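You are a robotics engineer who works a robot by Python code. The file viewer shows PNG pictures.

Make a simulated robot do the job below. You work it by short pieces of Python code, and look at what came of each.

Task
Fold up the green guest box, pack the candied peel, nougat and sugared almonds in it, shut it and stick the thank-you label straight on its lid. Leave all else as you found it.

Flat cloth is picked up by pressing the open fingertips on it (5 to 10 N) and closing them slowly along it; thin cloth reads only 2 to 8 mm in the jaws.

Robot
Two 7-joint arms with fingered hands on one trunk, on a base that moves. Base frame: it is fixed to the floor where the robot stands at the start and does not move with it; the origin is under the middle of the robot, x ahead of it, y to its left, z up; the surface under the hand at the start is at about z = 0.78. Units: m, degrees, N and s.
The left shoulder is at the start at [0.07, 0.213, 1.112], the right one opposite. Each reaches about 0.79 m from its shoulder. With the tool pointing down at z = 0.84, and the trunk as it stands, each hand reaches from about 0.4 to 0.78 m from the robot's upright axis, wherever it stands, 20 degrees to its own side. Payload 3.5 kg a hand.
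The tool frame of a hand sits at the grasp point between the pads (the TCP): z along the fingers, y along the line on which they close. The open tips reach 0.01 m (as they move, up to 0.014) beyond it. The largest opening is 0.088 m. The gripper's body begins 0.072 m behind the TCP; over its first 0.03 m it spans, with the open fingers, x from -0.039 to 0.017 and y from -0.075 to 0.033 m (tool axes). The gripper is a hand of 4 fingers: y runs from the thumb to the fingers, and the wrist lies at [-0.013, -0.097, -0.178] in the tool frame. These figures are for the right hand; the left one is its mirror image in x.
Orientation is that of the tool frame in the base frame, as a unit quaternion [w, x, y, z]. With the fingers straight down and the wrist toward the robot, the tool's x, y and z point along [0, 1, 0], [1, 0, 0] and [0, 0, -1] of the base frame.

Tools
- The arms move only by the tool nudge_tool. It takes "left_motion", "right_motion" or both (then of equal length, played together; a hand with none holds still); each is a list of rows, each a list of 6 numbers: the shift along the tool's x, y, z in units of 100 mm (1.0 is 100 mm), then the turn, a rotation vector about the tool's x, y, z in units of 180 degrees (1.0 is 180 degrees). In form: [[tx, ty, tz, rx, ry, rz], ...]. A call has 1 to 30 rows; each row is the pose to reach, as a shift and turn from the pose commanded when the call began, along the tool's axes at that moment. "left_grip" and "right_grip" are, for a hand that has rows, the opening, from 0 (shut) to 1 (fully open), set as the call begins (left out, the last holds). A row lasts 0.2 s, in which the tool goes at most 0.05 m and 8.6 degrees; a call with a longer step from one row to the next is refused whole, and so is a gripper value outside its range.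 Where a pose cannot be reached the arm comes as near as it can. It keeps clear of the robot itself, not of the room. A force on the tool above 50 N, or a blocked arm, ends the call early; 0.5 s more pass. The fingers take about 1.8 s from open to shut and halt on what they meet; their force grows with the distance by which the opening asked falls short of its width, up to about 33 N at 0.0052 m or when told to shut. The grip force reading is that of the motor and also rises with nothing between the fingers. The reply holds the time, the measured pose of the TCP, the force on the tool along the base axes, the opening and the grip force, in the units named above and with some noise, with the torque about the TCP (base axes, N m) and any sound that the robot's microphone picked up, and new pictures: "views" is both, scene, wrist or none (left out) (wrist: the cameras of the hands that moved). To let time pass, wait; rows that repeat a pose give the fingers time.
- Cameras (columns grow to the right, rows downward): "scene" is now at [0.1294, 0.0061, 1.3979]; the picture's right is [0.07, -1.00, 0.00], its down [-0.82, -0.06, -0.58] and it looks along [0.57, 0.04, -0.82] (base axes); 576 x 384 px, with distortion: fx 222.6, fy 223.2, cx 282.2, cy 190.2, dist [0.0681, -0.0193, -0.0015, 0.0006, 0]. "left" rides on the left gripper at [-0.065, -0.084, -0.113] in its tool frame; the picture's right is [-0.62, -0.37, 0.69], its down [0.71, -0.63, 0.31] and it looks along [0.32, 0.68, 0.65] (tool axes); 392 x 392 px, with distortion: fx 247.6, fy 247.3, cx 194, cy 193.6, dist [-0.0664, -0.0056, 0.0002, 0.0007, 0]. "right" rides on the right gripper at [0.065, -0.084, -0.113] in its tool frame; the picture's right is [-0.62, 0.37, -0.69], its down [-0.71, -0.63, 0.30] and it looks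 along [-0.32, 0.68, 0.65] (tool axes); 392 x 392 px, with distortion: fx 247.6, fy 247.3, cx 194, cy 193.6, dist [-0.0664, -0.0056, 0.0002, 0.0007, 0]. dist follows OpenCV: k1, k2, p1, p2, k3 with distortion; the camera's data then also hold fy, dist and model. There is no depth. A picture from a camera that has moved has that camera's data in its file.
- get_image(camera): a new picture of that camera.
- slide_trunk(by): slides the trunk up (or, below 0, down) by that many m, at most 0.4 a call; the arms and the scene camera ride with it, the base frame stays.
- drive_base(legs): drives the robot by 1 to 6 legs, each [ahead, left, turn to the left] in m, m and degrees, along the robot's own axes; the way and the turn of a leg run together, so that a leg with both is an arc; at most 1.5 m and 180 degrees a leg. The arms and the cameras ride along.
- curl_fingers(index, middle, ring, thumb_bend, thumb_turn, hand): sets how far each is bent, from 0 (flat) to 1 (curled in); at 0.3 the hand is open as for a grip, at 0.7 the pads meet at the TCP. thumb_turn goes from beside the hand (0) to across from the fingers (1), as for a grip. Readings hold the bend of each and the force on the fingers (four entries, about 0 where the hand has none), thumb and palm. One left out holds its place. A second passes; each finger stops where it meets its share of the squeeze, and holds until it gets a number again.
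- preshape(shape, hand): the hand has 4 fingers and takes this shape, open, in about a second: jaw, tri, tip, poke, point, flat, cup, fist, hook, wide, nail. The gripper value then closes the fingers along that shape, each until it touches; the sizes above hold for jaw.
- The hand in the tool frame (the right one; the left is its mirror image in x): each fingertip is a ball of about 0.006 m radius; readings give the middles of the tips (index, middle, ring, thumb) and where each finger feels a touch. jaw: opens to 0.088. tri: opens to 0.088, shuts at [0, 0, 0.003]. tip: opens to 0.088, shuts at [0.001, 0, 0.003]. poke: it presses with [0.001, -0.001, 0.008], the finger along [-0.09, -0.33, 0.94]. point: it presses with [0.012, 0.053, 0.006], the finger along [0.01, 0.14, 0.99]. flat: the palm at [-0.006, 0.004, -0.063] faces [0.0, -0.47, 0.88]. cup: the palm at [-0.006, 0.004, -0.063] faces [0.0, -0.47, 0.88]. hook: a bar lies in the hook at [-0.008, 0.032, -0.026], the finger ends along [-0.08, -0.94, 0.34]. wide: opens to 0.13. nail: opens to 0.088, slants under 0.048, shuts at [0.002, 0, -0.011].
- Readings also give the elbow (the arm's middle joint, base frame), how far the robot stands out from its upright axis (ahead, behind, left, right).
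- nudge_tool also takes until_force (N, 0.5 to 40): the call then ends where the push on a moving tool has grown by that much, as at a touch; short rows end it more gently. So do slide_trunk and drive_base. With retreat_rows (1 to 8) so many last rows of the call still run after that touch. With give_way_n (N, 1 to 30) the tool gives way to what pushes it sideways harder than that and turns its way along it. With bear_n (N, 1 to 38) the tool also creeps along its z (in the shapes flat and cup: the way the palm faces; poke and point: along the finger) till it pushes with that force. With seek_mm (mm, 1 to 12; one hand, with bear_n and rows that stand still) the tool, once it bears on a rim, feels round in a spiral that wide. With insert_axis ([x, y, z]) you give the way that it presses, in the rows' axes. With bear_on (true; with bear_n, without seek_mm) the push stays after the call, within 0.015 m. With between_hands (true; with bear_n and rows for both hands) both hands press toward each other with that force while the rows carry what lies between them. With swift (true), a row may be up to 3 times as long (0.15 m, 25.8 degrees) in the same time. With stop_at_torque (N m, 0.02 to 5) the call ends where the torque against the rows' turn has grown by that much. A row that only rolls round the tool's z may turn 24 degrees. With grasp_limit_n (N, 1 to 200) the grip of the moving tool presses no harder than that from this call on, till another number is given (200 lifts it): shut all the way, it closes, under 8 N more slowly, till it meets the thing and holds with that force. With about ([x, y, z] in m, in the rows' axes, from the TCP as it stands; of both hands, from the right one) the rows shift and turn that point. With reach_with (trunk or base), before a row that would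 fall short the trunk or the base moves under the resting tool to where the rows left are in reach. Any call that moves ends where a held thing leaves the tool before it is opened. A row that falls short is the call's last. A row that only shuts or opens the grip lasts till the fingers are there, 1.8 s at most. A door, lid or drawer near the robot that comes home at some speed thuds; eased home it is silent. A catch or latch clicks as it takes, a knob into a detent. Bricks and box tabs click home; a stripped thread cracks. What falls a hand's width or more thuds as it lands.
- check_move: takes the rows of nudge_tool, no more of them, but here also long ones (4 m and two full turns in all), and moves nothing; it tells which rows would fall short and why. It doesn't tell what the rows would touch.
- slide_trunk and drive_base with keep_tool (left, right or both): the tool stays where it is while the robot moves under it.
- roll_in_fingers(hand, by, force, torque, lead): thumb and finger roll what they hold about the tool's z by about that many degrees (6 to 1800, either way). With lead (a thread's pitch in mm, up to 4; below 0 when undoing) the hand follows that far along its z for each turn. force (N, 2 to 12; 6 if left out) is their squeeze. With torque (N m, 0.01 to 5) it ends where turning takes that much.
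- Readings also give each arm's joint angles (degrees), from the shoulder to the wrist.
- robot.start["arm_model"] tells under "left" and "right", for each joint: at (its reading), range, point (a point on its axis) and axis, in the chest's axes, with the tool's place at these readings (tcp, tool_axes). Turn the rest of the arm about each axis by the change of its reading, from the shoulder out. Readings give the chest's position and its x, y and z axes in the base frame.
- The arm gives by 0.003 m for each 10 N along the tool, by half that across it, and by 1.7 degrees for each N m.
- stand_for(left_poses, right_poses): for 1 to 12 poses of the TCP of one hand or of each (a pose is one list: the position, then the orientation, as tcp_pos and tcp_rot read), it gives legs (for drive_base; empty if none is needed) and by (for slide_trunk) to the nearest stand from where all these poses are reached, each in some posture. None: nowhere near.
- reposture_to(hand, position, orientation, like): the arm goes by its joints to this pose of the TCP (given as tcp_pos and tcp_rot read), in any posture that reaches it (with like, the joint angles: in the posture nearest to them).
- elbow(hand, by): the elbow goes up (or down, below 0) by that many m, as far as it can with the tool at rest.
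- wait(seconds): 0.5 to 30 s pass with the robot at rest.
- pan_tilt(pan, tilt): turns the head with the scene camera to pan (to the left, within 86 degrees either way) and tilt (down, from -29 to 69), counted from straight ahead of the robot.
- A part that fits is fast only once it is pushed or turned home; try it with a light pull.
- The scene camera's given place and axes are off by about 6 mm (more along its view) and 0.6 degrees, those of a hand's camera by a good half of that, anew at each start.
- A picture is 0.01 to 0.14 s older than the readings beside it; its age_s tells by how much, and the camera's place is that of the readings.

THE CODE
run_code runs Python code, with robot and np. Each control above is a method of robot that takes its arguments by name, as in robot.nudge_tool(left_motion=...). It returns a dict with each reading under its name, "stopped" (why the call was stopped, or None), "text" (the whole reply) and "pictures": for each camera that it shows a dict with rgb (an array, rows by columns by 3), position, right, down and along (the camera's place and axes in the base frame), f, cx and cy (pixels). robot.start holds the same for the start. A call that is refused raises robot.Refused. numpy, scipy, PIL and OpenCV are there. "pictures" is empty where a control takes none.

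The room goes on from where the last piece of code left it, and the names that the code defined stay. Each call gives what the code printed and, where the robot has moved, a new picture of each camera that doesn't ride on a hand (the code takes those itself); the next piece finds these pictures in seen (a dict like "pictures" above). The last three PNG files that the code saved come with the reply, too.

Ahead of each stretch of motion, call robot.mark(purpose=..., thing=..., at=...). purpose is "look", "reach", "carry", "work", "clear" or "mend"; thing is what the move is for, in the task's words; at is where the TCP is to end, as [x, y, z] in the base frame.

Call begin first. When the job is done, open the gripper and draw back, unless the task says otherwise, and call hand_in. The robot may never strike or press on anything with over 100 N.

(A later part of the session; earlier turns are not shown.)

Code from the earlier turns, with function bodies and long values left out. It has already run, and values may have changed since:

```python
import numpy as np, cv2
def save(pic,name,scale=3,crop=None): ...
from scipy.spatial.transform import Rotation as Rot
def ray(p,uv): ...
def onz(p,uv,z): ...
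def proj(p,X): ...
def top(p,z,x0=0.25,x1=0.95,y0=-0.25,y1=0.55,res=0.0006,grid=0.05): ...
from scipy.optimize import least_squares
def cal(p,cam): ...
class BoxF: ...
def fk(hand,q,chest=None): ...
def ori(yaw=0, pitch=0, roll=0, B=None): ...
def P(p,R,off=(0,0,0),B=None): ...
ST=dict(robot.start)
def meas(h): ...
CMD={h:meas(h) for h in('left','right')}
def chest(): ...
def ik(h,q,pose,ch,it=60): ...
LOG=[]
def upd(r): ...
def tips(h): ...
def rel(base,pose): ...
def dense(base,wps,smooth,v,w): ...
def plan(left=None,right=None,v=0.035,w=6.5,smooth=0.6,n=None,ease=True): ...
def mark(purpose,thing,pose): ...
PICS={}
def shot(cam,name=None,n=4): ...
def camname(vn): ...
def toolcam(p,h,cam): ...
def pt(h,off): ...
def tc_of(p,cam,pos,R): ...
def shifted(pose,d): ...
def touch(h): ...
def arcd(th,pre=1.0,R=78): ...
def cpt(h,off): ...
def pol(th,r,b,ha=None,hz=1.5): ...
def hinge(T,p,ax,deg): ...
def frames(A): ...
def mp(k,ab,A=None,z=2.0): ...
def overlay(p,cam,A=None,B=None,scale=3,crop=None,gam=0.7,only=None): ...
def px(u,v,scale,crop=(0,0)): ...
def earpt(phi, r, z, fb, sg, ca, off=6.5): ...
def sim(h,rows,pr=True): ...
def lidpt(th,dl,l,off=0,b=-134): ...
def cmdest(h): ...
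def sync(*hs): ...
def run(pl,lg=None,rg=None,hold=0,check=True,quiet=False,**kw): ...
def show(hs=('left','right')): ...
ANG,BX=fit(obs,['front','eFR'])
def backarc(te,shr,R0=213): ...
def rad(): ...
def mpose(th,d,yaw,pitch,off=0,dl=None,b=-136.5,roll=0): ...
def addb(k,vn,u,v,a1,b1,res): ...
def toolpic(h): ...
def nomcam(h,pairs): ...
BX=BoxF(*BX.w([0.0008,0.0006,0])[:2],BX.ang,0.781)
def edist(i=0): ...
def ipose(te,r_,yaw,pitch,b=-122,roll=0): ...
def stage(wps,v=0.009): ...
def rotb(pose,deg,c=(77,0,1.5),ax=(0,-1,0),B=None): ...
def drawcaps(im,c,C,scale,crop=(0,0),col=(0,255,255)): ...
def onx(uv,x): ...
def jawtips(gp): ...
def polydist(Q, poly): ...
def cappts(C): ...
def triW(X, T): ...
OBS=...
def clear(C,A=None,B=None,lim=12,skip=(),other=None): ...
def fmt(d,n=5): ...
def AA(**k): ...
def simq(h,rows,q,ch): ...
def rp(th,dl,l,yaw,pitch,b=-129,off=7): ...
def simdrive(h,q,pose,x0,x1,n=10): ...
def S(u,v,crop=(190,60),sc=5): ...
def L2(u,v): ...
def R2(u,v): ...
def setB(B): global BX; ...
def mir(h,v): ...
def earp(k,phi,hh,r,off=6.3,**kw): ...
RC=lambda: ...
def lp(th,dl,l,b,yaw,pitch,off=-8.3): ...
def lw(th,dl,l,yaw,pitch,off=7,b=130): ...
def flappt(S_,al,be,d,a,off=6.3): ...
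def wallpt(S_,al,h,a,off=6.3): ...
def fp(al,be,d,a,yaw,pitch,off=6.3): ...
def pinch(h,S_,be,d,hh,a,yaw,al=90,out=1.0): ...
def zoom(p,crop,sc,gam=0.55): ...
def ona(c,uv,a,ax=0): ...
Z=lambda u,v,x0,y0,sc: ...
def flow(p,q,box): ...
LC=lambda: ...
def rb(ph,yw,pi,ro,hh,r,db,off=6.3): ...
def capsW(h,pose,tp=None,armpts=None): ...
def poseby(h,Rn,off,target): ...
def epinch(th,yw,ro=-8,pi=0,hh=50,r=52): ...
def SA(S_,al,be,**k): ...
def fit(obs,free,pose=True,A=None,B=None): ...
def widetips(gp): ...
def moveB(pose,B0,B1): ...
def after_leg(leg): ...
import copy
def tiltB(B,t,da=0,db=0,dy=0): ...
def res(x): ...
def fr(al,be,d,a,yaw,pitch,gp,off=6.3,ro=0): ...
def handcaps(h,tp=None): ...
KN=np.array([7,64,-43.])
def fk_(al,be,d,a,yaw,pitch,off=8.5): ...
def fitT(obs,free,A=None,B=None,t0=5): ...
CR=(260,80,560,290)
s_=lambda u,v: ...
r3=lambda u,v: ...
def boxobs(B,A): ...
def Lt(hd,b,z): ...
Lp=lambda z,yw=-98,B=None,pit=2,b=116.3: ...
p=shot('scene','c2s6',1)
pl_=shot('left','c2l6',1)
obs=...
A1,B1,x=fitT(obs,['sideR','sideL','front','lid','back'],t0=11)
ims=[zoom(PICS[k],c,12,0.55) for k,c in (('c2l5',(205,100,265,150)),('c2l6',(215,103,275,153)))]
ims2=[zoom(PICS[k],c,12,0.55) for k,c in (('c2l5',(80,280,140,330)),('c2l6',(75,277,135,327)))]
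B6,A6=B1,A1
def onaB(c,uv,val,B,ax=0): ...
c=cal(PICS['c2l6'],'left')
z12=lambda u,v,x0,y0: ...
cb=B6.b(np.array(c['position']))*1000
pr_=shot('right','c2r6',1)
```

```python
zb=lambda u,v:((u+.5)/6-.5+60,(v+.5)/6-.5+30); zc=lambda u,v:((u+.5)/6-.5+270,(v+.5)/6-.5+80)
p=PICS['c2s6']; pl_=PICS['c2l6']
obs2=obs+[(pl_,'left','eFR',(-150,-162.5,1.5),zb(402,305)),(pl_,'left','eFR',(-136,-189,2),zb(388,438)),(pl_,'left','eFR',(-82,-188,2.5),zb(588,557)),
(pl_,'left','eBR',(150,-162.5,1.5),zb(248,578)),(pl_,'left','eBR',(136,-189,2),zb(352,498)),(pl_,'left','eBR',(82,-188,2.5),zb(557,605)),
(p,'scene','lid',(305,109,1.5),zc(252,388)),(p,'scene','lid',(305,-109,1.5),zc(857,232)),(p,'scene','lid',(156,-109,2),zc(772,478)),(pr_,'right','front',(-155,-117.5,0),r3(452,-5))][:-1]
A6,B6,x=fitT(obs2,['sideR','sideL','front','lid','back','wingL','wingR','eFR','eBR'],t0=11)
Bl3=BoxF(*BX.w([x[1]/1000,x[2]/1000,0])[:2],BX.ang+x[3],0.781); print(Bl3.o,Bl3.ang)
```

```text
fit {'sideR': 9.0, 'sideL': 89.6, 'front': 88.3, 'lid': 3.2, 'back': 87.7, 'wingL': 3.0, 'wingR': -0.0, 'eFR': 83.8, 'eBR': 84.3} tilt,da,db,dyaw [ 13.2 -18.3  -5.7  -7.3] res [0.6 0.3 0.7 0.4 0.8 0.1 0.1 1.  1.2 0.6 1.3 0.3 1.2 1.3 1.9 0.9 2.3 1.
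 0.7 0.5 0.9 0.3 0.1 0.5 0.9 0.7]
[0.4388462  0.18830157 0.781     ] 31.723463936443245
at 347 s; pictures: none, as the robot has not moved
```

```python
for k in ('front','back','lid','wingL','wingR','eFR','eBR'): ANG[k]=float(A6[k])
ANG.update(s1L=65,s2L=115)
setB(Bl3)
print('KN',pt('right',KN),(BX.R.T@CMD['right'][1]).round(2))
RK2=[(48,12,60,-30,24,24),(58,15,61,-36,32,22),(68,16,64,-36,44,22)]
RT2=[(80,17,52,-24,60,24,1),(90,19,60,-12,74,26,1),(91,42,62,-6,82,27,0.7),(91,66,61,-6,85,28,0.53),(91,90,59,-6,86,27,0.53)]
W=[(fk_(*z),SA('R',z[0],z[1]),1) for z in RK2]+[(fr(*z),SA('R',z[0],z[1]),z[6]) for z in RT2]
q=np.array(ST['right_joint angles']); ch=chest(); prev=CMD['right']
for po,A,gp in W:
    f,T=dense(prev,[po],0,0.02,4)
    for s in np.linspace(0,T,6)[1:]: q,e=ik('right',q,f(s),ch)
    pts=fk('right',q,ch)[2]; prev=po
    print(np.round(BX.b(po[0])*1000),round(e,4),np.round(q),'miny',pts[3:6,1].min().round(3),fmt(clear(capsW('right',po,widetips(gp),pts),A,BX,lim=12),6))
```

```text
KN [   5.2 -227.7   91.7] [[-0.33  0.86  0.38]
 [ 0.94  0.3   0.13]
 [ 0.    0.41 -0.91]]
[ -65. -238.   47.] 0.0002 [113.  60.   3.  77. -44. -31. -79.] miny -0.216 s2R/idx1:-0 s2R/idx2:1 s2R/idx3:7 s2R/palm:10
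[ -69. -221.   66.] 0.0001 [119.  58.  -1.  78. -44. -37. -80.] miny -0.21 s2R/idx1:-0 s2R/idx2:1 s2R/idx3:2
[ -62. -203.   80.] 0.0002 [114.  55.   5.  72. -47. -49. -79.] miny -0.203 s2R/idx3:-5 s2R/idx2:-4 s2R/idx1:0 s2R/mid3:5 s2R/mid2:5 s2R/mid1:11
[ -49. -188.   99.] 0.0 [ 99.  54.  29.  56. -49. -72. -76.] miny -0.188 s2R/idx3:0 s2R/idx2:5 s2R/mid3:6 s2R/mid2:11
[ -23. -163.  105.] 0.0 [ 86.  47.  53.  42. -38. -92. -84.] miny -0.139 s2R/idx3:0 s2R/mid3:3 s2R/idx2:8 s2R/ring3:8 s2R/mid2:11
[  -7. -126.  115.] 0.0001 [ 87.  42.  55.  41. -37. -96. -85.] miny -0.096 s2R/idx3:0 s2R/mid3:1 s2R/ring3:5 s2R/idx2:12
[ -4. -99. 100.] 0.0001 [ 85.  40.  53.  44. -39. -94. -85.] miny -0.077 s2R/mid3:0 s2R/idx3:0 s2R/ring3:3 sideR/th3:6 s1R/th3:7 eFR/th3:10
[ -4. -92.  76.] 0.0 [ 83.  38.  52.  42. -39. -93. -87.] miny -0.068 eFR/th3:-5 eFR/th2:-2 sideR/th3:-0 s2R/mid3:-0 s2R/idx3:0 sideR/th2:2
at 347 s; pictures: none, as the robot has not moved
```

```python
c=CMD['left']; LB6=c
pll=[moveB(c,B6,tiltB(BX,t)) for t in (11,7.5,4,1,-1,-1.5)]
pr=plan(right=[W[0][0],W[1][0]],n=6)['right']
mark('work','guest box right side wall',pr[-1])
r=run({'left':pll,'right':pr})
p=shot('scene','c2s7',1); pr_=shot('right','c2r7',1); pl_=shot('left','c2l7',1)
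save(overlay(p,'scene',W[1][1],BX,5,CR),'a.png',1)
save(np.hstack([overlay(pl_,'left',W[1][1],BX,2),overlay(pr_,'right',W[1][1],BX,2)]),'b.png',1)
```

```text
t 348.2 stopped: None
  !! ['stops so far: 1']
  left tcp [ -7.  122.4  47.7] err [ 0.2 -0.4  5.9] F [-0.8  6.9 14.3] mF None w 0.0105 ff [14.3, 8.0, 1.2, 0.1, 26.2, 0.1] q [115.  12.  40. 110.   6.   6. -68.] elb [0.23 0.56 1.22]
     tips [[-10.0, 113.6, 47.2], [2.9, 112.9, 46.6], [15.6, 112.4, 49.1], [-6.9, 129.4, 46.7]] touch [[-10.6, 116.3, 45.7], [4.6, 116.6, 43.3], [15.5, 115.8, 48.7], [-6.3, 126.2, 47.6]]
  right tcp [ -69.2 -221.9   66.8] err [-0.2 -1.2  0.8] F [-0.2 -2.1 -0.4] mF None w 0.1297 ff [1.8, 0.0, 0.0, 0.0, 0.0, 0.0] q [119.  58.  -2.  78. -44. -38. -80.] elb [ 0.23 -0.17  1.17]
     tips [[-20.4, -185.1, 103.4], [-12.2, -197.0, 103.8], [-4.9, -209.0, 105.4], [-128.8, -259.0, 53.6]] touch [[-44.5, -192.1, 130.6], None, None, None]
at 348 s; pictures: scene, a.png, b.png
```

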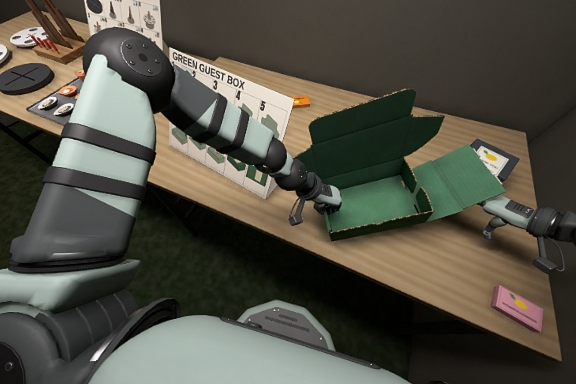

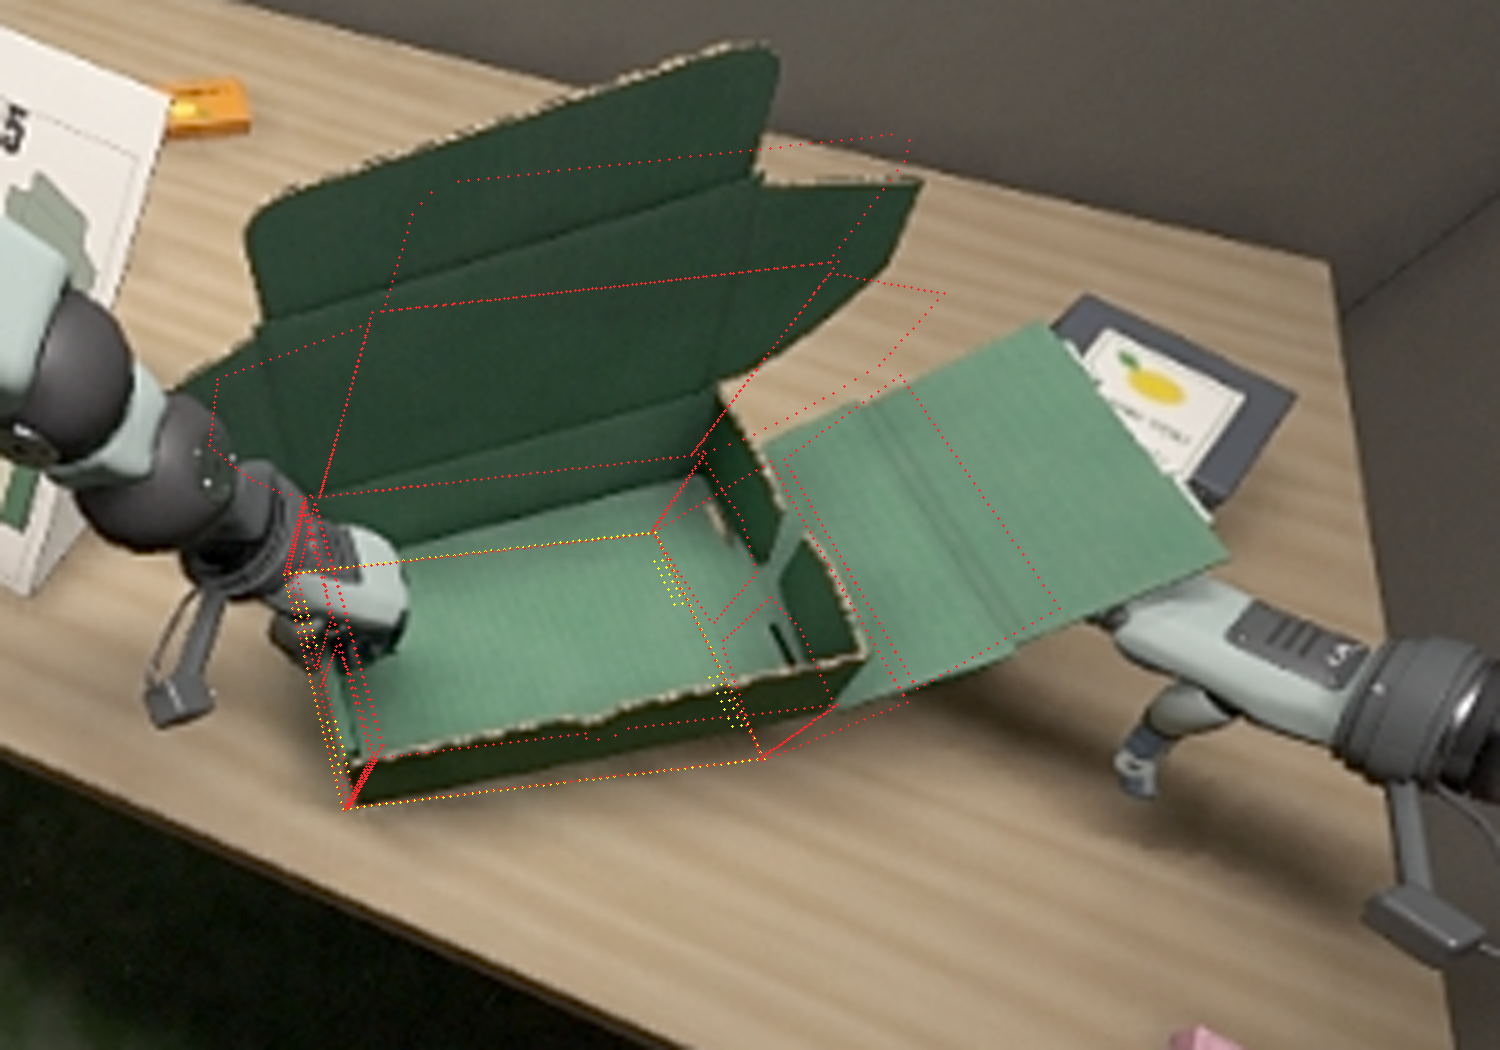

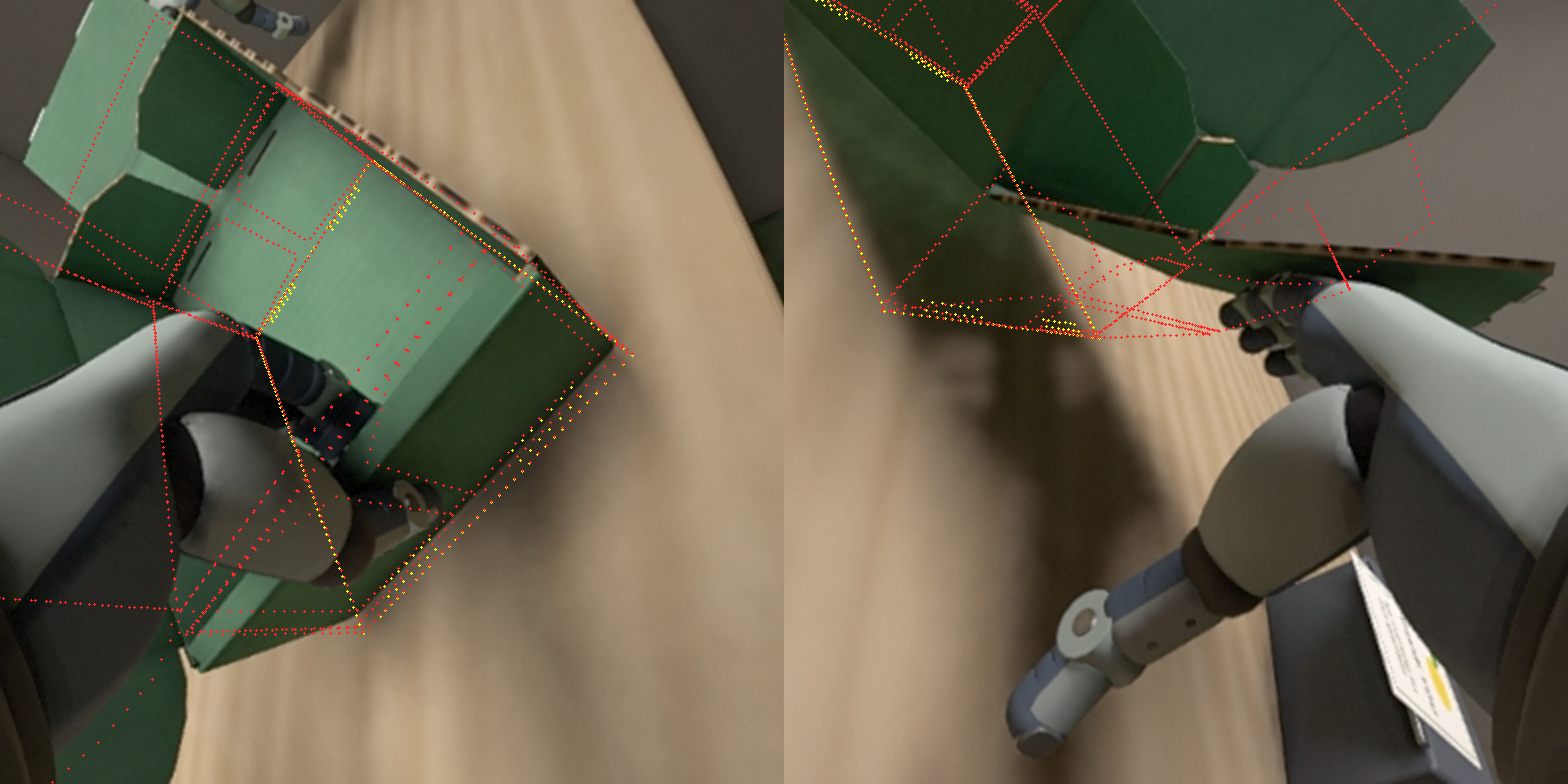

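```python
l2=lambda u,v:((u+.5)/2-.5,(v+.5)/2-.5); r2=lambda u,v:((u-784+.5)/2-.5,(v+.5)/2-.5)
obs=[(p,'scene','front',(-155,117.5),s_(352,763)),(p,'scene','base',(-77,120,0),s_(355,807)),(p,'scene','front',(-155,-117.5),s_(866,655)),(p,'scene','base',(-77,-120,0),s_(838,706)),
(p,'scene','back',(156,-117.5),s_(718,384)),(p,'scene','s2R',(70.5,-281),s_(1042,321)),(p,'scene','s2R',(-70.5,-281),s_(1228,554)),(p,'scene','sideR',(-77.5,-198),s_(1015,653)),(p,'scene','wingR',(274,-179),s_(922,181)),
(pl_,'left','base',(-77.5,121,0),l2(614,347)),(pl_,'left','sideL',(77.5,198,0),l2(201,671)),(pl_,'left','front',(-155,117.5,0),l2(540,254)),
(pr_,'right','s2R',(-70.5,-281,1),r2(1553,268)),(pr_,'right','sideR',(-77.5,-198,1),r2(1204,238)),(pr_,'right','base',(-77,-120,1),r2(990,193))]
A7,B7,x=fitT(obs,['sideR','s1R'],t0=16)
Bl4=BoxF(*BX.w([x[1]/1000,x[2]/1000,0])[:2],BX.ang+x[3],0.781); print(Bl4.o,Bl4.ang)
setB(Bl4); print(pt('left',[0,0,0]),cpt('left',[0,0,0]))
G4=0.36; JT=jawtips(G4)
rel0=[P([-7,117.5,50],ori(-96,-10,B=B7),B=B7),P([-7,116,60],ori(-95,-6,B=B7),B=B7),P([-9,116,80],ori(-93,-6,B=B7),B=B7),P([-14,110,98],ori(-90,-8,B=B7),B=B7)]
over=P([-28,62,96],ori(-82,4)); pre=P([-34,36,58],ori(-78,5)); PR=P([-34,30,8.8],ori(-78,0),[0,0,JT[1][2]])
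rows=plan(left=rel0+[over,pre,PR],v=0.02,n=14,ease=False)['left']; o=sim('left',rows)
for i,(po,oo) in enumerate(zip(rows,o)):
    print(i,np.round(BX.b(po[0])*1000),[fmt(clear(capsW('left',po,JT,oo[2]),AA(s1L=52,s2L=103,sideL=88),tiltB(BX,t),lim=10,skip=('table',)),3) for t in ((17,21) if i<12 else (0,))])
```

```text
fit {'sideR': 23.7, 's1R': 9.0} tilt,da,db,dyaw [16.4  0.  -9.9 -0.4] res [0.8 0.6 0.8 2.1 0.5 0.8 0.6 0.5 1.2 1.4 2.7 2.  1.1 2.2 1.1]
[0.44407141 0.17992877 0.781     ] 31.305707160846623
[ -8.1 132.2  47.7] [ -8.24934265 132.57224918  41.76922833]
left sim: maxerr 0.0000 minmargin 14 elbow y range 0.452 0.596 end q [107.  -9.  47.  92.  17.  11. -46.]
0 [ -7. 132.  48.] ['s2L/mid3:-6 s2L/ring3:-6 s2L/idx3:-6', 's2L/idx3:-6 s2L/mid3:-6 s1L/th1:-6']
1 [ -7. 134.  60.] ['s2L/idx3:-2 s2L/mid3:-1 s2L/ring3:1', 'sideL/th2:-2 s1L/th2:-2 s2L/idx3:-0']
2 [ -9. 137.  76.] ['s2L/idx3:6 sideL/th3:7 s1L/th2:7', 'sideL/th3:1 s1L/th3:2 s1L/th2:3']
3 [-13. 137.  91.] ['s1L/th3:7 sideL/th3:7', 's1L/th3:3 s2L/th3:5 sideL/th3:5']
4 [-16. 126.  97.] ['s1L/th3:2 s2L/th3:3 sideL/th3:8', 's2L/th3:2 s1L/th3:2 sideL/th3:10']
5 [-19. 109.  97.] ['s2L/th3:6 s1L/th3:7', '']
6 [-23.  92.  96.] ['', '']
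7 [-26.  75.  96.] ['', '']
8 [-28.  60.  91.] ['', '']
9 [-31.  50.  78.] ['', '']
10 [-33.  41.  64.] ['', '']
11 [-34.  35.  48.] ['base/idx3:3 base/mid3:3 base/ring3:7', 'base/idx3:-5 base/mid3:-5 base/ring3:-1']
12 [-34.  32.  31.] ['']
13 [-34.  30.  14.] ['base/mid3:1 base/idx3:1 base/th3:1']
at 348 s; pictures: none, as the robot has not moved
```

```python
rel0=[P([-7,117.5,50],ori(-96,-12,B=B7),B=B7),P([-7,117.5,53],ori(-96,-9,B=B7),B=B7)]
up=[P([-8,117,66],ori(-95,-6,B=B7),B=B7),P([-10,118,86],ori(-93,-7,B=B7),B=B7),P([-14,110,106],ori(-90,-9,B=B7),B=B7)]
over=P([-28,66,104],ori(-82,4)); pre=P([-34,37,58],ori(-78,4)); PR=P([-34,30,4.8],ori(-78,0),[0,0,JT[1][2]])
sv=CMD['left']; CMD['left']=rel0[-1]; mid=plan(left=up+[over,pre],v=0.024,ease=False)['left']; CMD['left']=pre
last=plan(left=[shifted(PR,[0,1,8])],n=3,ease=False)['left']+[shifted(PR,[0,0,3]),PR,PR]; CMD['left']=sv
rows=rel0+mid+last; print(len(rows))
mark('reach','guest box base (hold it down)',PR)
r=run({'left':rows},lg=G4)
p=shot('scene','c2s8',1); pr_=shot('right','c2r8',1); pl_=shot('left','c2l8',1)
save(overlay(p,'scene',W[1][1],BX,5,CR),'a.png',1)
save(np.hstack([overlay(pl_,'left',W[1][1],BX,2),overlay(pr_,'right',W[1][1],BX,2)]),'b.png',1)
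show(['right'])
```

```text
16
t 351.9 stopped: None
  !! ['stops so far: 1']
  left tcp [-33.3  28.7  11.2] err [ 0.7 -1.3  1.1] F [ 0.3 -1.4  3.3] mF None w 0.0331 ff [2.1, 0.0, 0.1, 0.1, 1.4, 0.0] q [108.  -9.  46.  93.  16.  11. -44.] elb [0.25 0.45 1.18]
     tips [[-33.6, 6.2, 8.3], [-20.2, 10.2, 8.2], [-6.2, 11.4, 11.8], [-38.2, 49.9, 9.1]] touch [[-36.5, 4.2, 1.0], None, None, [-41.6, 52.2, 1.0]]
t 351.9 stopped: None
  !! ['stops so far: 1']
  right tcp [ -66.3 -213.1   67.3] err [ 1.2 -1.8  1.3] F [-0.   0.5 -0.8] mF None w 0.1296 ff [0.1, 0.0, 0.0, 0.0, 0.1, 0.0] q [121.  57.  -3.  79. -44. -37. -80.] elb [ 0.23 -0.17  1.17]
     tips [[-17.8, -175.9, 103.8], [-9.2, -186.7, 103.7], [-2.9, -200.2, 106.9], [-125.7, -250.7, 54.2]] touch None
at 352 s; pictures: scene, a.png, b.png
```

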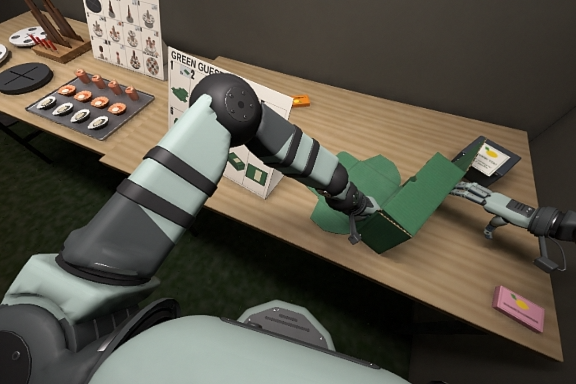

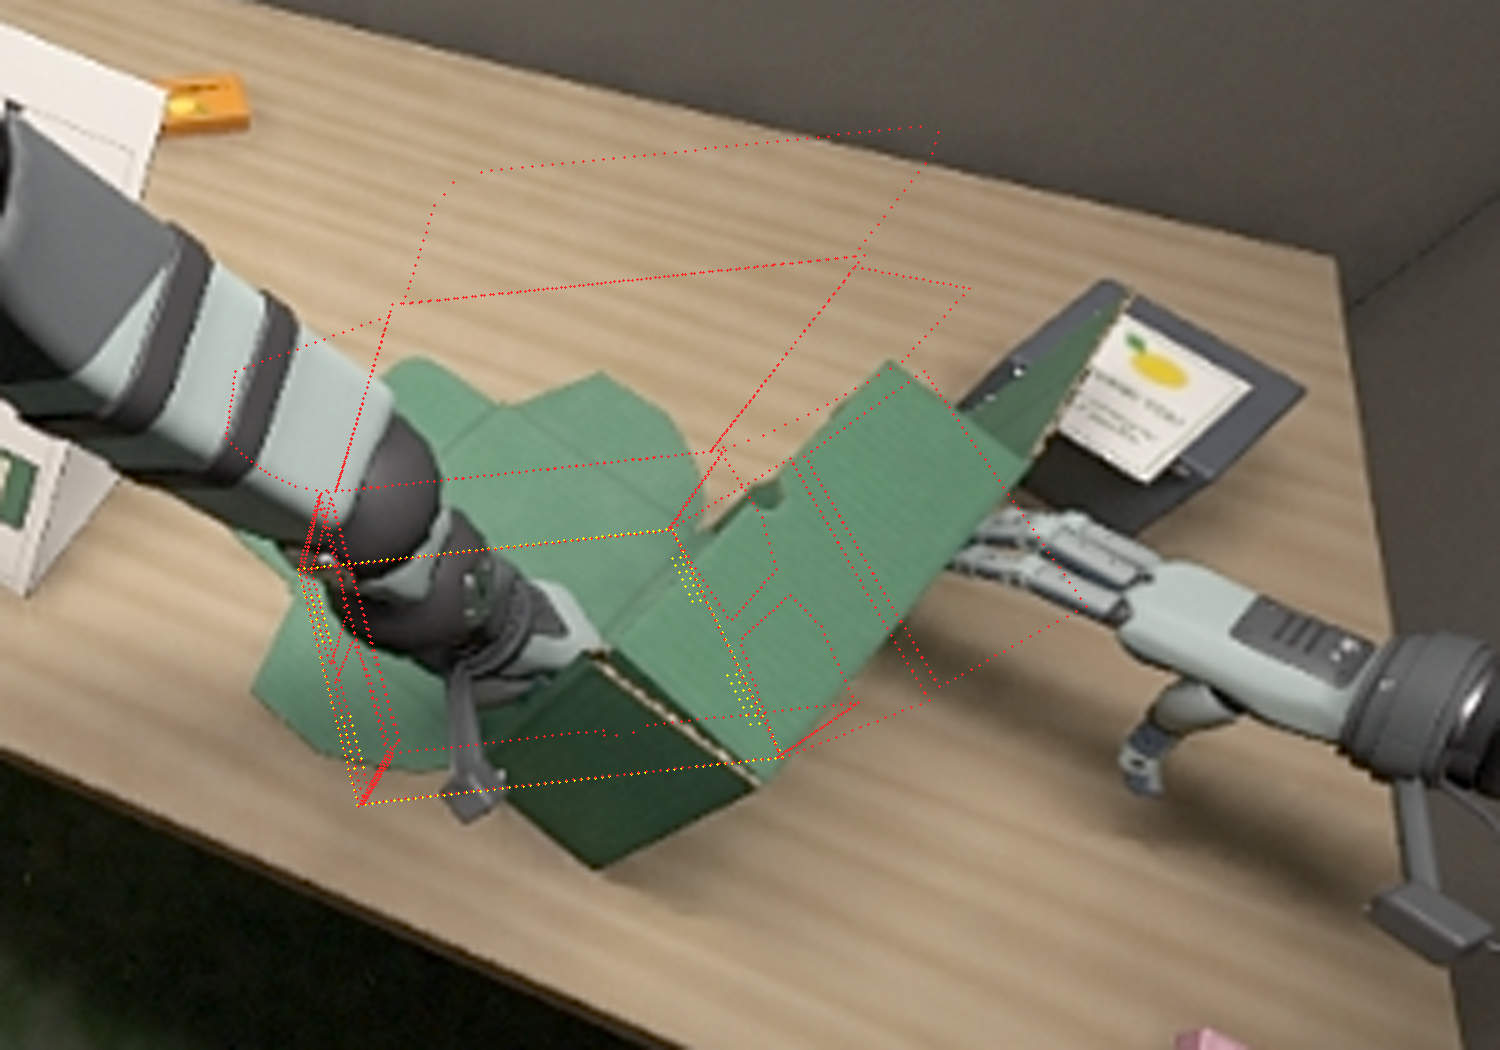

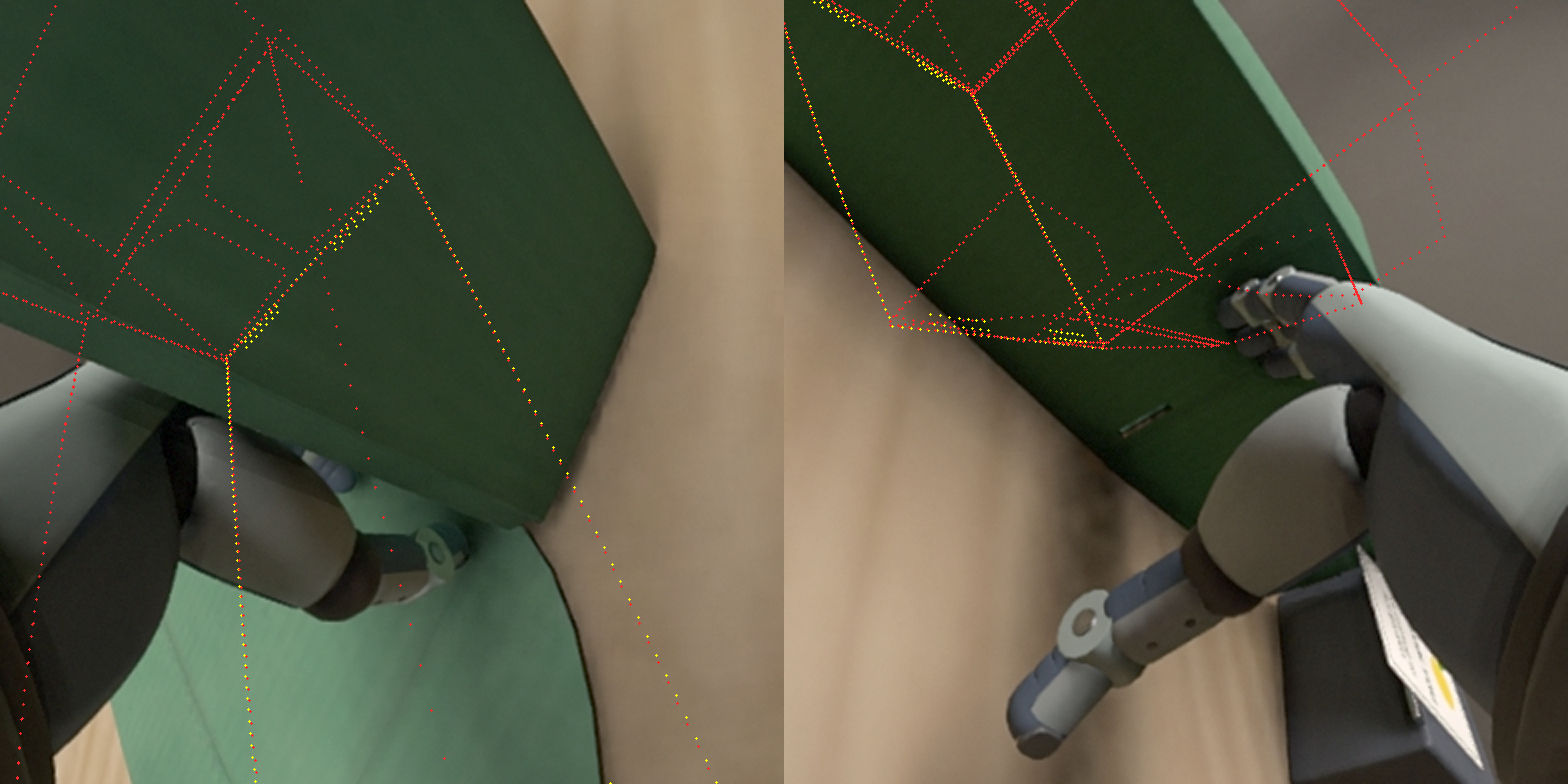

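```python
print(LOG[-1]['text'])
p=shot('scene','c2s9',3)
save(zoom(p,(290,110,540,270),6,0.6),'a.png',1)
a0=top(cal(PICS['c2s6'],'scene')) if False else None
save(np.hstack([zoom(PICS[k],(440,125,535,205),10,0.6) for k in ('c2s1','c2s9')]),'b.png',1)
save(np.hstack([zoom(PICS[k],(220,230,392,392),5,0.5) for k in ('c2r7','c2r8')]),'c.png',1)
```

```text
time_s: 351.9
left_tcp_pos: [0.4007, 0.1871, 0.7922]
left_tcp_rot: [0.002, 0.929, 0.37, 0.0]
left_ft_force: [1.0, -1.0, 3.3]
left_ft_torque: [-0.01, -0.04, -0.01]
left_grip_width: 0.0331
left_gripper_force: 0.2
left_shape: jaw
left_bend: [0.56, 0.56, 0.55, 0.54, 1.0]
left_finger forces: [2.1, 0.0, 0.1, 0.1, 1.4, 0.0]
left_fingertips: [[-0.005, 0.0219, 0.003], [0.009, 0.0208, 0.0031], [0.0229, 0.0226, -0.0005], [-0.0003, -0.0218, 0.002]]
left_touch: [[-0.0082, 0.0232, 0.0103], -, -, [-0.0031, -0.0248, 0.0101]]
left_joint angles: [107.8, -9.4, 45.7, 92.7, 16.0, 11.4, -44.1]
left_elbow: [0.2531, 0.4531, 1.1826]
right_tcp_pos: [0.4982, -0.0366, 0.8483]
right_tcp_rot: [0.041, 0.222, 0.957, 0.182]
right_ft_force: [-0.3, 0.4, -0.8]
right_ft_torque: [0.0, 0.0, 0.0]
right_grip_width: 0.1296
right_gripper_force: 0.1
right_shape: wide
right_bend: [0.13, 0.15, 0.12, 0.0, 1.0]
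right_finger forces: [0.1, 0.0, 0.0, 0.0, 0.1, 0.0]
right_fingertips: [[0.0053, 0.07, -0.0116], [-0.0084, 0.0713, -0.0111], [-0.0232, 0.0707, -0.0148], [0.0003, -0.0702, -0.0136]]
right_joint angles: [120.7, 57.3, -3.2, 79.2, -43.9, -37.3, -79.8]
right_elbow: [0.2346, -0.1686, 1.1731]
left joints allow a turn about the tool's z of: [90.0, -60.0]
trunk travel left (down, up): [-0.68, 0.16]
robot x, y, heading: [-0.067, 0.2479, 10.4]
stands out: [0.567, 0.265, 0.271, 0.587]
chest position: [-0.0605, 0.244, 1.1154]
chest axes: [[0.9841, 0.1774, -0.003], [-0.1774, 0.9841, 0.0023], [0.0034, -0.0017, 1.0]]
head pan, tilt: [14.0, 58.1]
stops so far: 1
at 352 s; pictures: a.png, b.png, c.png
```

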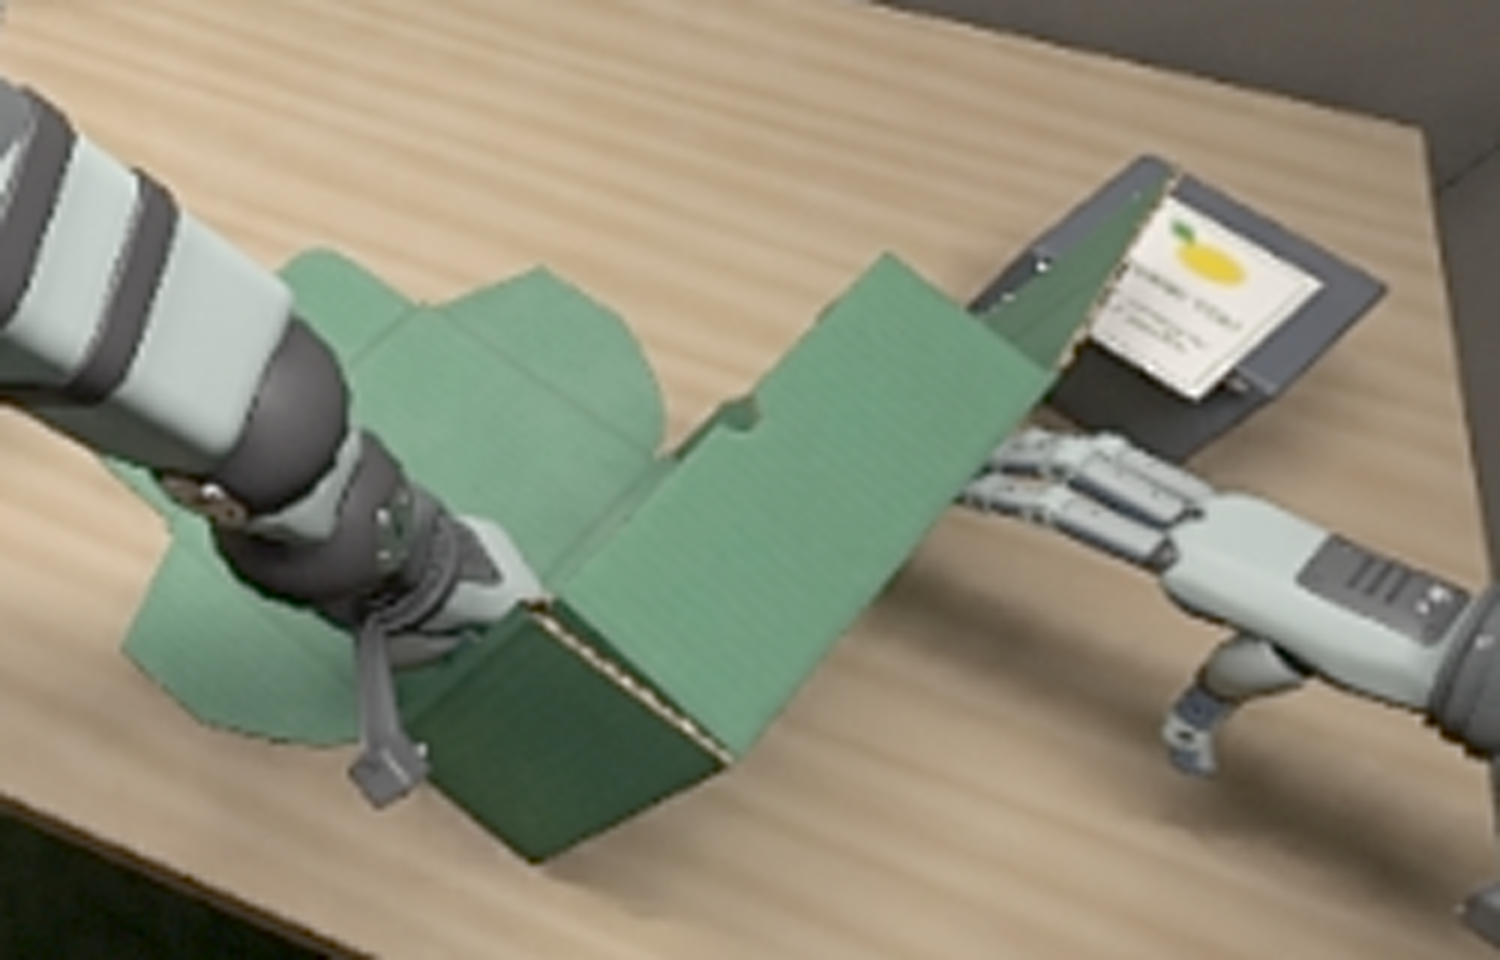

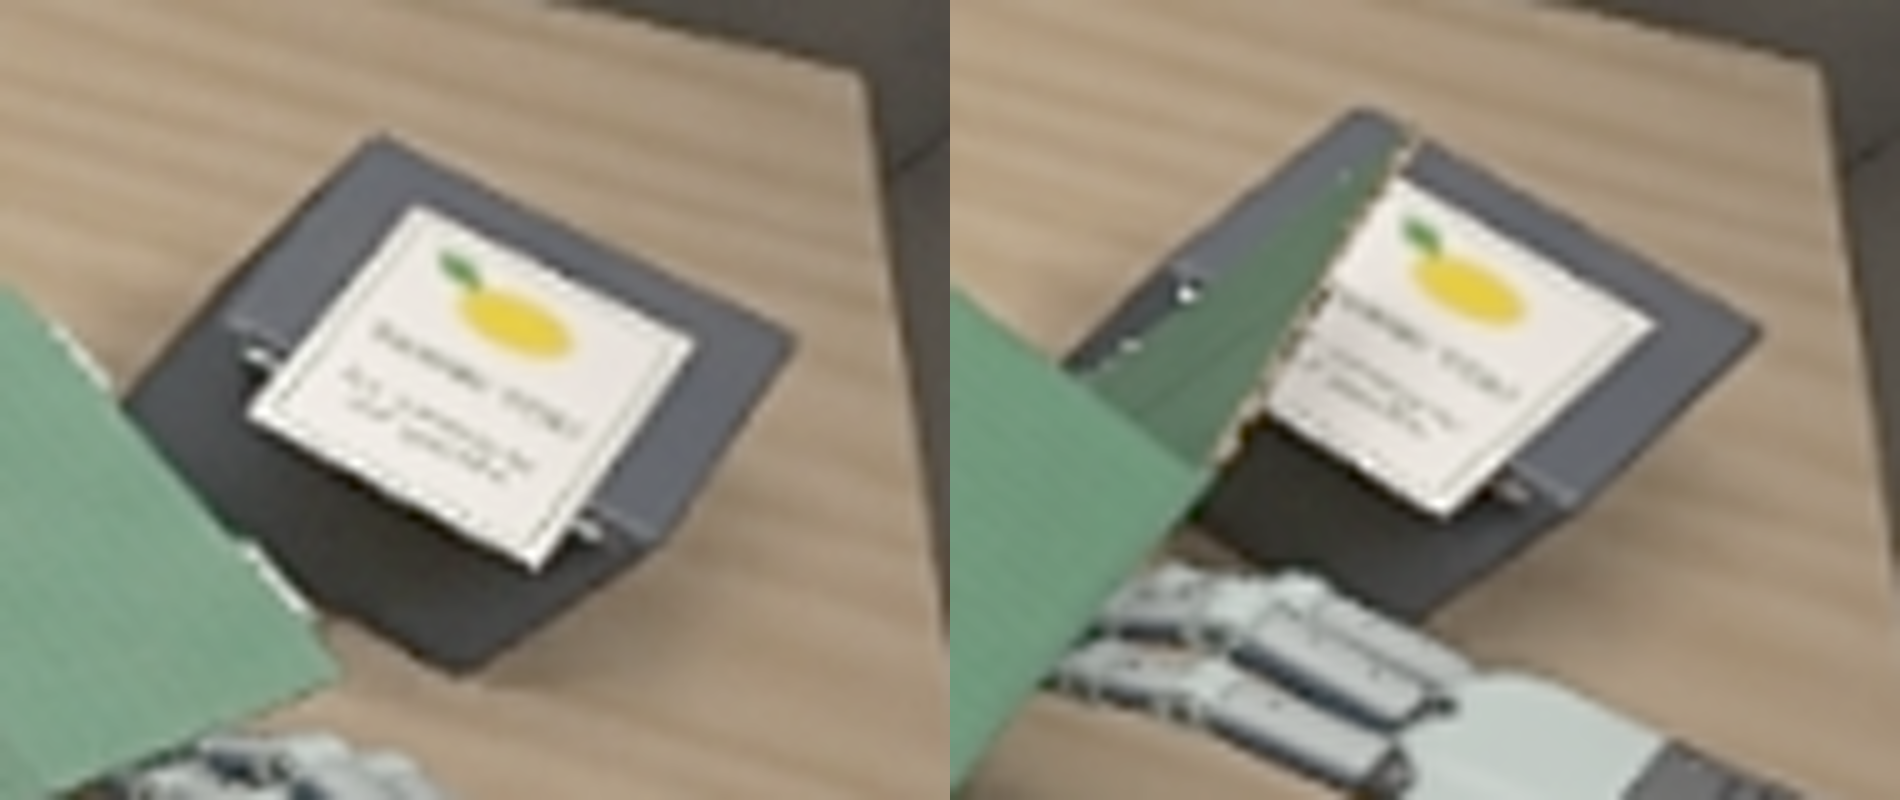

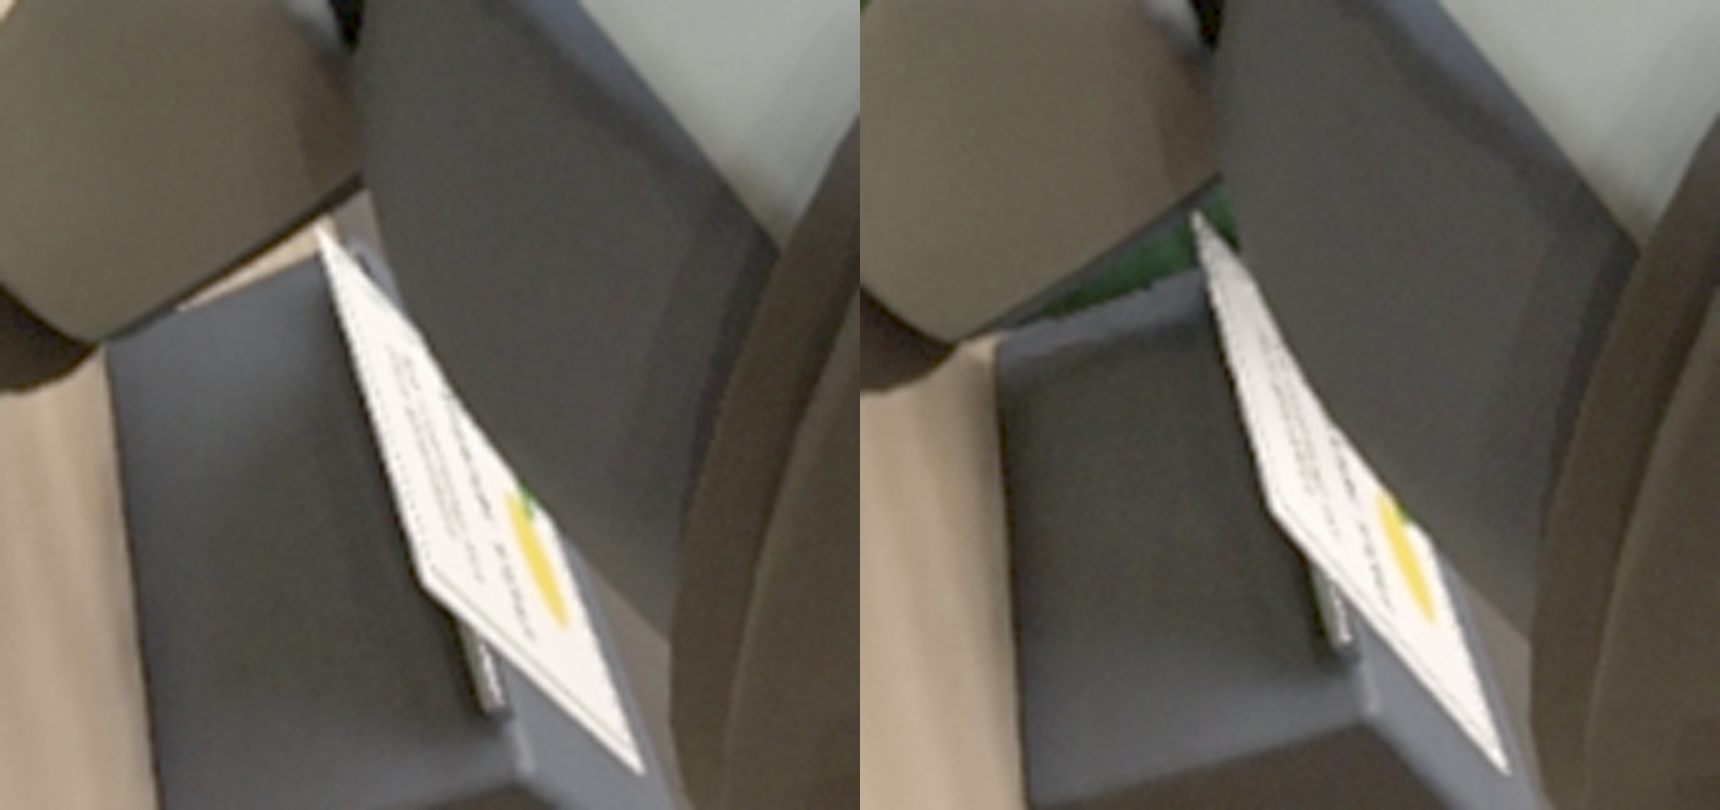

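```python
def B6dof(o,R):
    B=copy.copy(BX); B.o=np.array(o,float); B.R=R; return B
def fit6(obs,free,A,B,prior=0.003):
    A=dict(A); cs={id(o[0]):cal(o[0],o[1]) for o in obs}
    def unpack(x):
        A2=dict(A); A2.update({k:x[i] for i,k in enumerate(free)})
        return A2,B6dof(B.o+x[-6:-3]/1000,Rot.from_rotvec(np.radians(x[-3:])).as_matrix()@B.R)
    def res(x):
        A2,B2=unpack(x)
        return np.concatenate([proj(cs[id(p)],B2.w(mp(k,ab[:2],A2,z=ab[2] if len(ab)>2 else 2.0)/1000))[0]-np.array(uv) for p,cam,k,ab,uv in obs]+[(x-x0)*prior])
    x0=np.array([A[k] for k in free]+[0]*6,float)
    s=least_squares(res,x0); A2,B2=unpack(s.x)
    print('fit',{k:round(float(A2[k]),1) for k in free},'o',B2.o.round(4),'res',np.abs(s.fun[:2*len(obs)]).reshape(-1,2).max(1).round(1))
    return A2,B2
z6=lambda u,v:((u+.5)/6-.5+290,(v+.5)/6-.5+110)
p=PICS['c2s9']; pl_=PICS['c2l8']; pr_=PICS['c2r8']
obs=[(p,'scene','front',(-155,-117.5,0),z6(888,252)),(p,'scene','front',(-77,-117.5,0),z6(1055,375)),(p,'scene','front',(-155,117.5,0),z6(552,600)),(p,'scene','front',(-77,117.5,0),z6(740,762)),
(p,'scene','base',(78,121,0.5),z6(537,865)),(p,'scene','wingR',(274,-179),z6(541,266)),(p,'scene','wingL',(274,179),z6(122,650)),(p,'scene','lid',(305,-109),z6(420,303)),(p,'scene','lid',(156,-109),z6(657,455)),(p,'scene','s2R',(-70.5,-281),z6(1178,172)),(p,'scene','sideL',(-77.5,198,0),z6(533,612)),
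(pl_,'left','base',(78,121,0.5),l2(656,247)),(pl_,'left','sideL',(77.5,198,0),l2(543,520)),(pr_,'right','base',(40.5,-114,0),r2(1145,421))]
B0_=BoxF(0.45,0.1,70,0.781); Bi=B6dof([0.46,0.08,0.781+0.078],Rot.from_rotvec(B0_.R[:,1]*np.pi/2).as_matrix()@B0_.R)
A8,B8=fit6(obs,['front','lid','back','sideR','sideL','wingL','wingR'],AA(lid=0,back=90,sideR=10,s1R=3,s2R=3,s1L=52,s2L=103),Bi)
print(B8.R.round(3), 'heading of lid dir',np.degrees(np.arctan2(B8.R[1,2],B8.R[0,2])))
save(overlay(p,'scene',A8,B8,6,(290,110,540,270)),'a.png',1)
for k,ab in (('base',(77,120)),('base',(77,-120)),('base',(-77,120)),('base',(-77,-120)),('sideR',(77,-198)),('s2R',(70,-281)),('s2R',(-70,-281)),('tuck',(376,100)),('tuck',(376,-100)),('wingL',(274,179)),('wingR',(274,-179))):
    print(k,ab,B8.w(mp(k,ab,A8)/1000).round(3))
c=cal(p,'scene'); zz=lambda u,v:((u-950+.5)/10-.5+440,(v+.5)/10-.5+125)
for nm,uv in (('TL',zz(1400,180)),('TR',zz(1657,323)),('BR',zz(1445,518))): print(nm,np.round(onz(c,uv,0.855),4))
c=cal(PICS['c2s1'],'scene'); zz=lambda u,v:((u+.5)/10-.5+440,(v+.5)/10-.5+125)
for nm,uv in (('TL',zz(417,205)),('TR',zz(695,345)),('BR',zz(538,572)),('BL',zz(247,413))): print('old',nm,np.round(onz(c,uv,0.855),4))
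print(OBS)
```

```text
fit {'front': 87.1, 'lid': -4.8, 'back': 87.4, 'sideR': 1.9, 'sideL': 85.2, 'wingL': 0.2, 'wingR': 1.4} o [0.4418 0.0635 0.8578] res [0.7 0.4 0.9 0.8 0.8 0.1 1.  0.1 0.3 1.  1.  0.2 0.4 0.5]
[[ 0.033 -0.923  0.383]
 [ 0.091  0.384  0.919]
 [-0.995  0.004  0.097]] heading of lid dir 67.36571849453843
base (77, 120) [[0.334 0.119 0.782]]
base (77, -120) [[0.556 0.026 0.781]]
base (-77, 120) [[0.329 0.104 0.935]]
base (-77, -120) [[0.551 0.012 0.934]]
sideR (77, -198) [[ 0.629 -0.001  0.781]]
s2R (70, -281) [[ 0.709 -0.024  0.788]]
s2R (-70, -281) [[ 0.704 -0.036  0.928]]
tuck (376, 100) [[0.467 0.386 0.779]]
tuck (376, -100) [[0.652 0.309 0.779]]
wingL (274, 179) [[0.355 0.322 0.783]]
wingR (274, -179) [[0.686 0.185 0.783]]
TL [[ 0.7805 -0.0818  0.855 ]]
TR [[ 0.746  -0.1465  0.855 ]]
BR [[ 0.6455 -0.0918  0.855 ]]
old TL [[ 0.7696 -0.0746  0.855 ]]
old TR [[ 0.7394 -0.145   0.855 ]]
old BR [[ 0.6331 -0.1033  0.855 ]]
old BL [[ 0.6627 -0.0321  0.855 ]]
{'card': [(0.359, 0.472, 0.781), (0.5, 0.438, 1.05), (0.6, 0.86, 1.05), (0.459, 0.894, 0.781)], 'cardb': [(0.542, 0.437, 0.781), (0.5, 0.438, 1.05), (0.6, 0.86, 1.05), (0.642, 0.859, 0.781)], 'label': [(0.6635, -0.0323, 0.855), (0.6344, -0.1038, 0.855), (0.7454, -0.1461, 0.855), (0.7687, -0.0742, 0.855)], 'standtop': [(0.703, -0.027, 0.855), (0.661, -0.137, 0.855), (0.759, -0.1745, 0.855), (0.801, -0.066, 0.855)], 'standF': [(0.703, -0.027, 0.855), (0.661, -0.137, 0.855), (0.661, -0.137, 0.781), (0.703, -0.027, 0.781)], 'standL': [(0.703, -0.027, 0.855), (0.801, -0.066, 0.855), (0.801, -0.066, 0.781), (0.703, -0.027, 0.781)], 'table': [(0.265, -0.267, 0.78), (1.0, -0.267, 0.78), (1.0, 1.0, 0.78), (0.265, 1.0, 0.78)], 'wall': [(-1, -0.32, 0), (2, -0.32, 0), (2, -0.32, 2), (-1, -0.32, 2)], 'pink': [(np.float64(0.2997153692728222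), np.float64(-0.21882299610702088), 0.803), (np.float64(0.3584042253168505), np.float64(-0.23129769755608642), 0.803), (np.float64(0.3762846307271778), np.float64(-0.1471770038929791), 0.803), (np.float64(0.31759577468314953), np.float64(-0.13470230244391357), 0.803)]}
at 352 s; pictures: a.png
```

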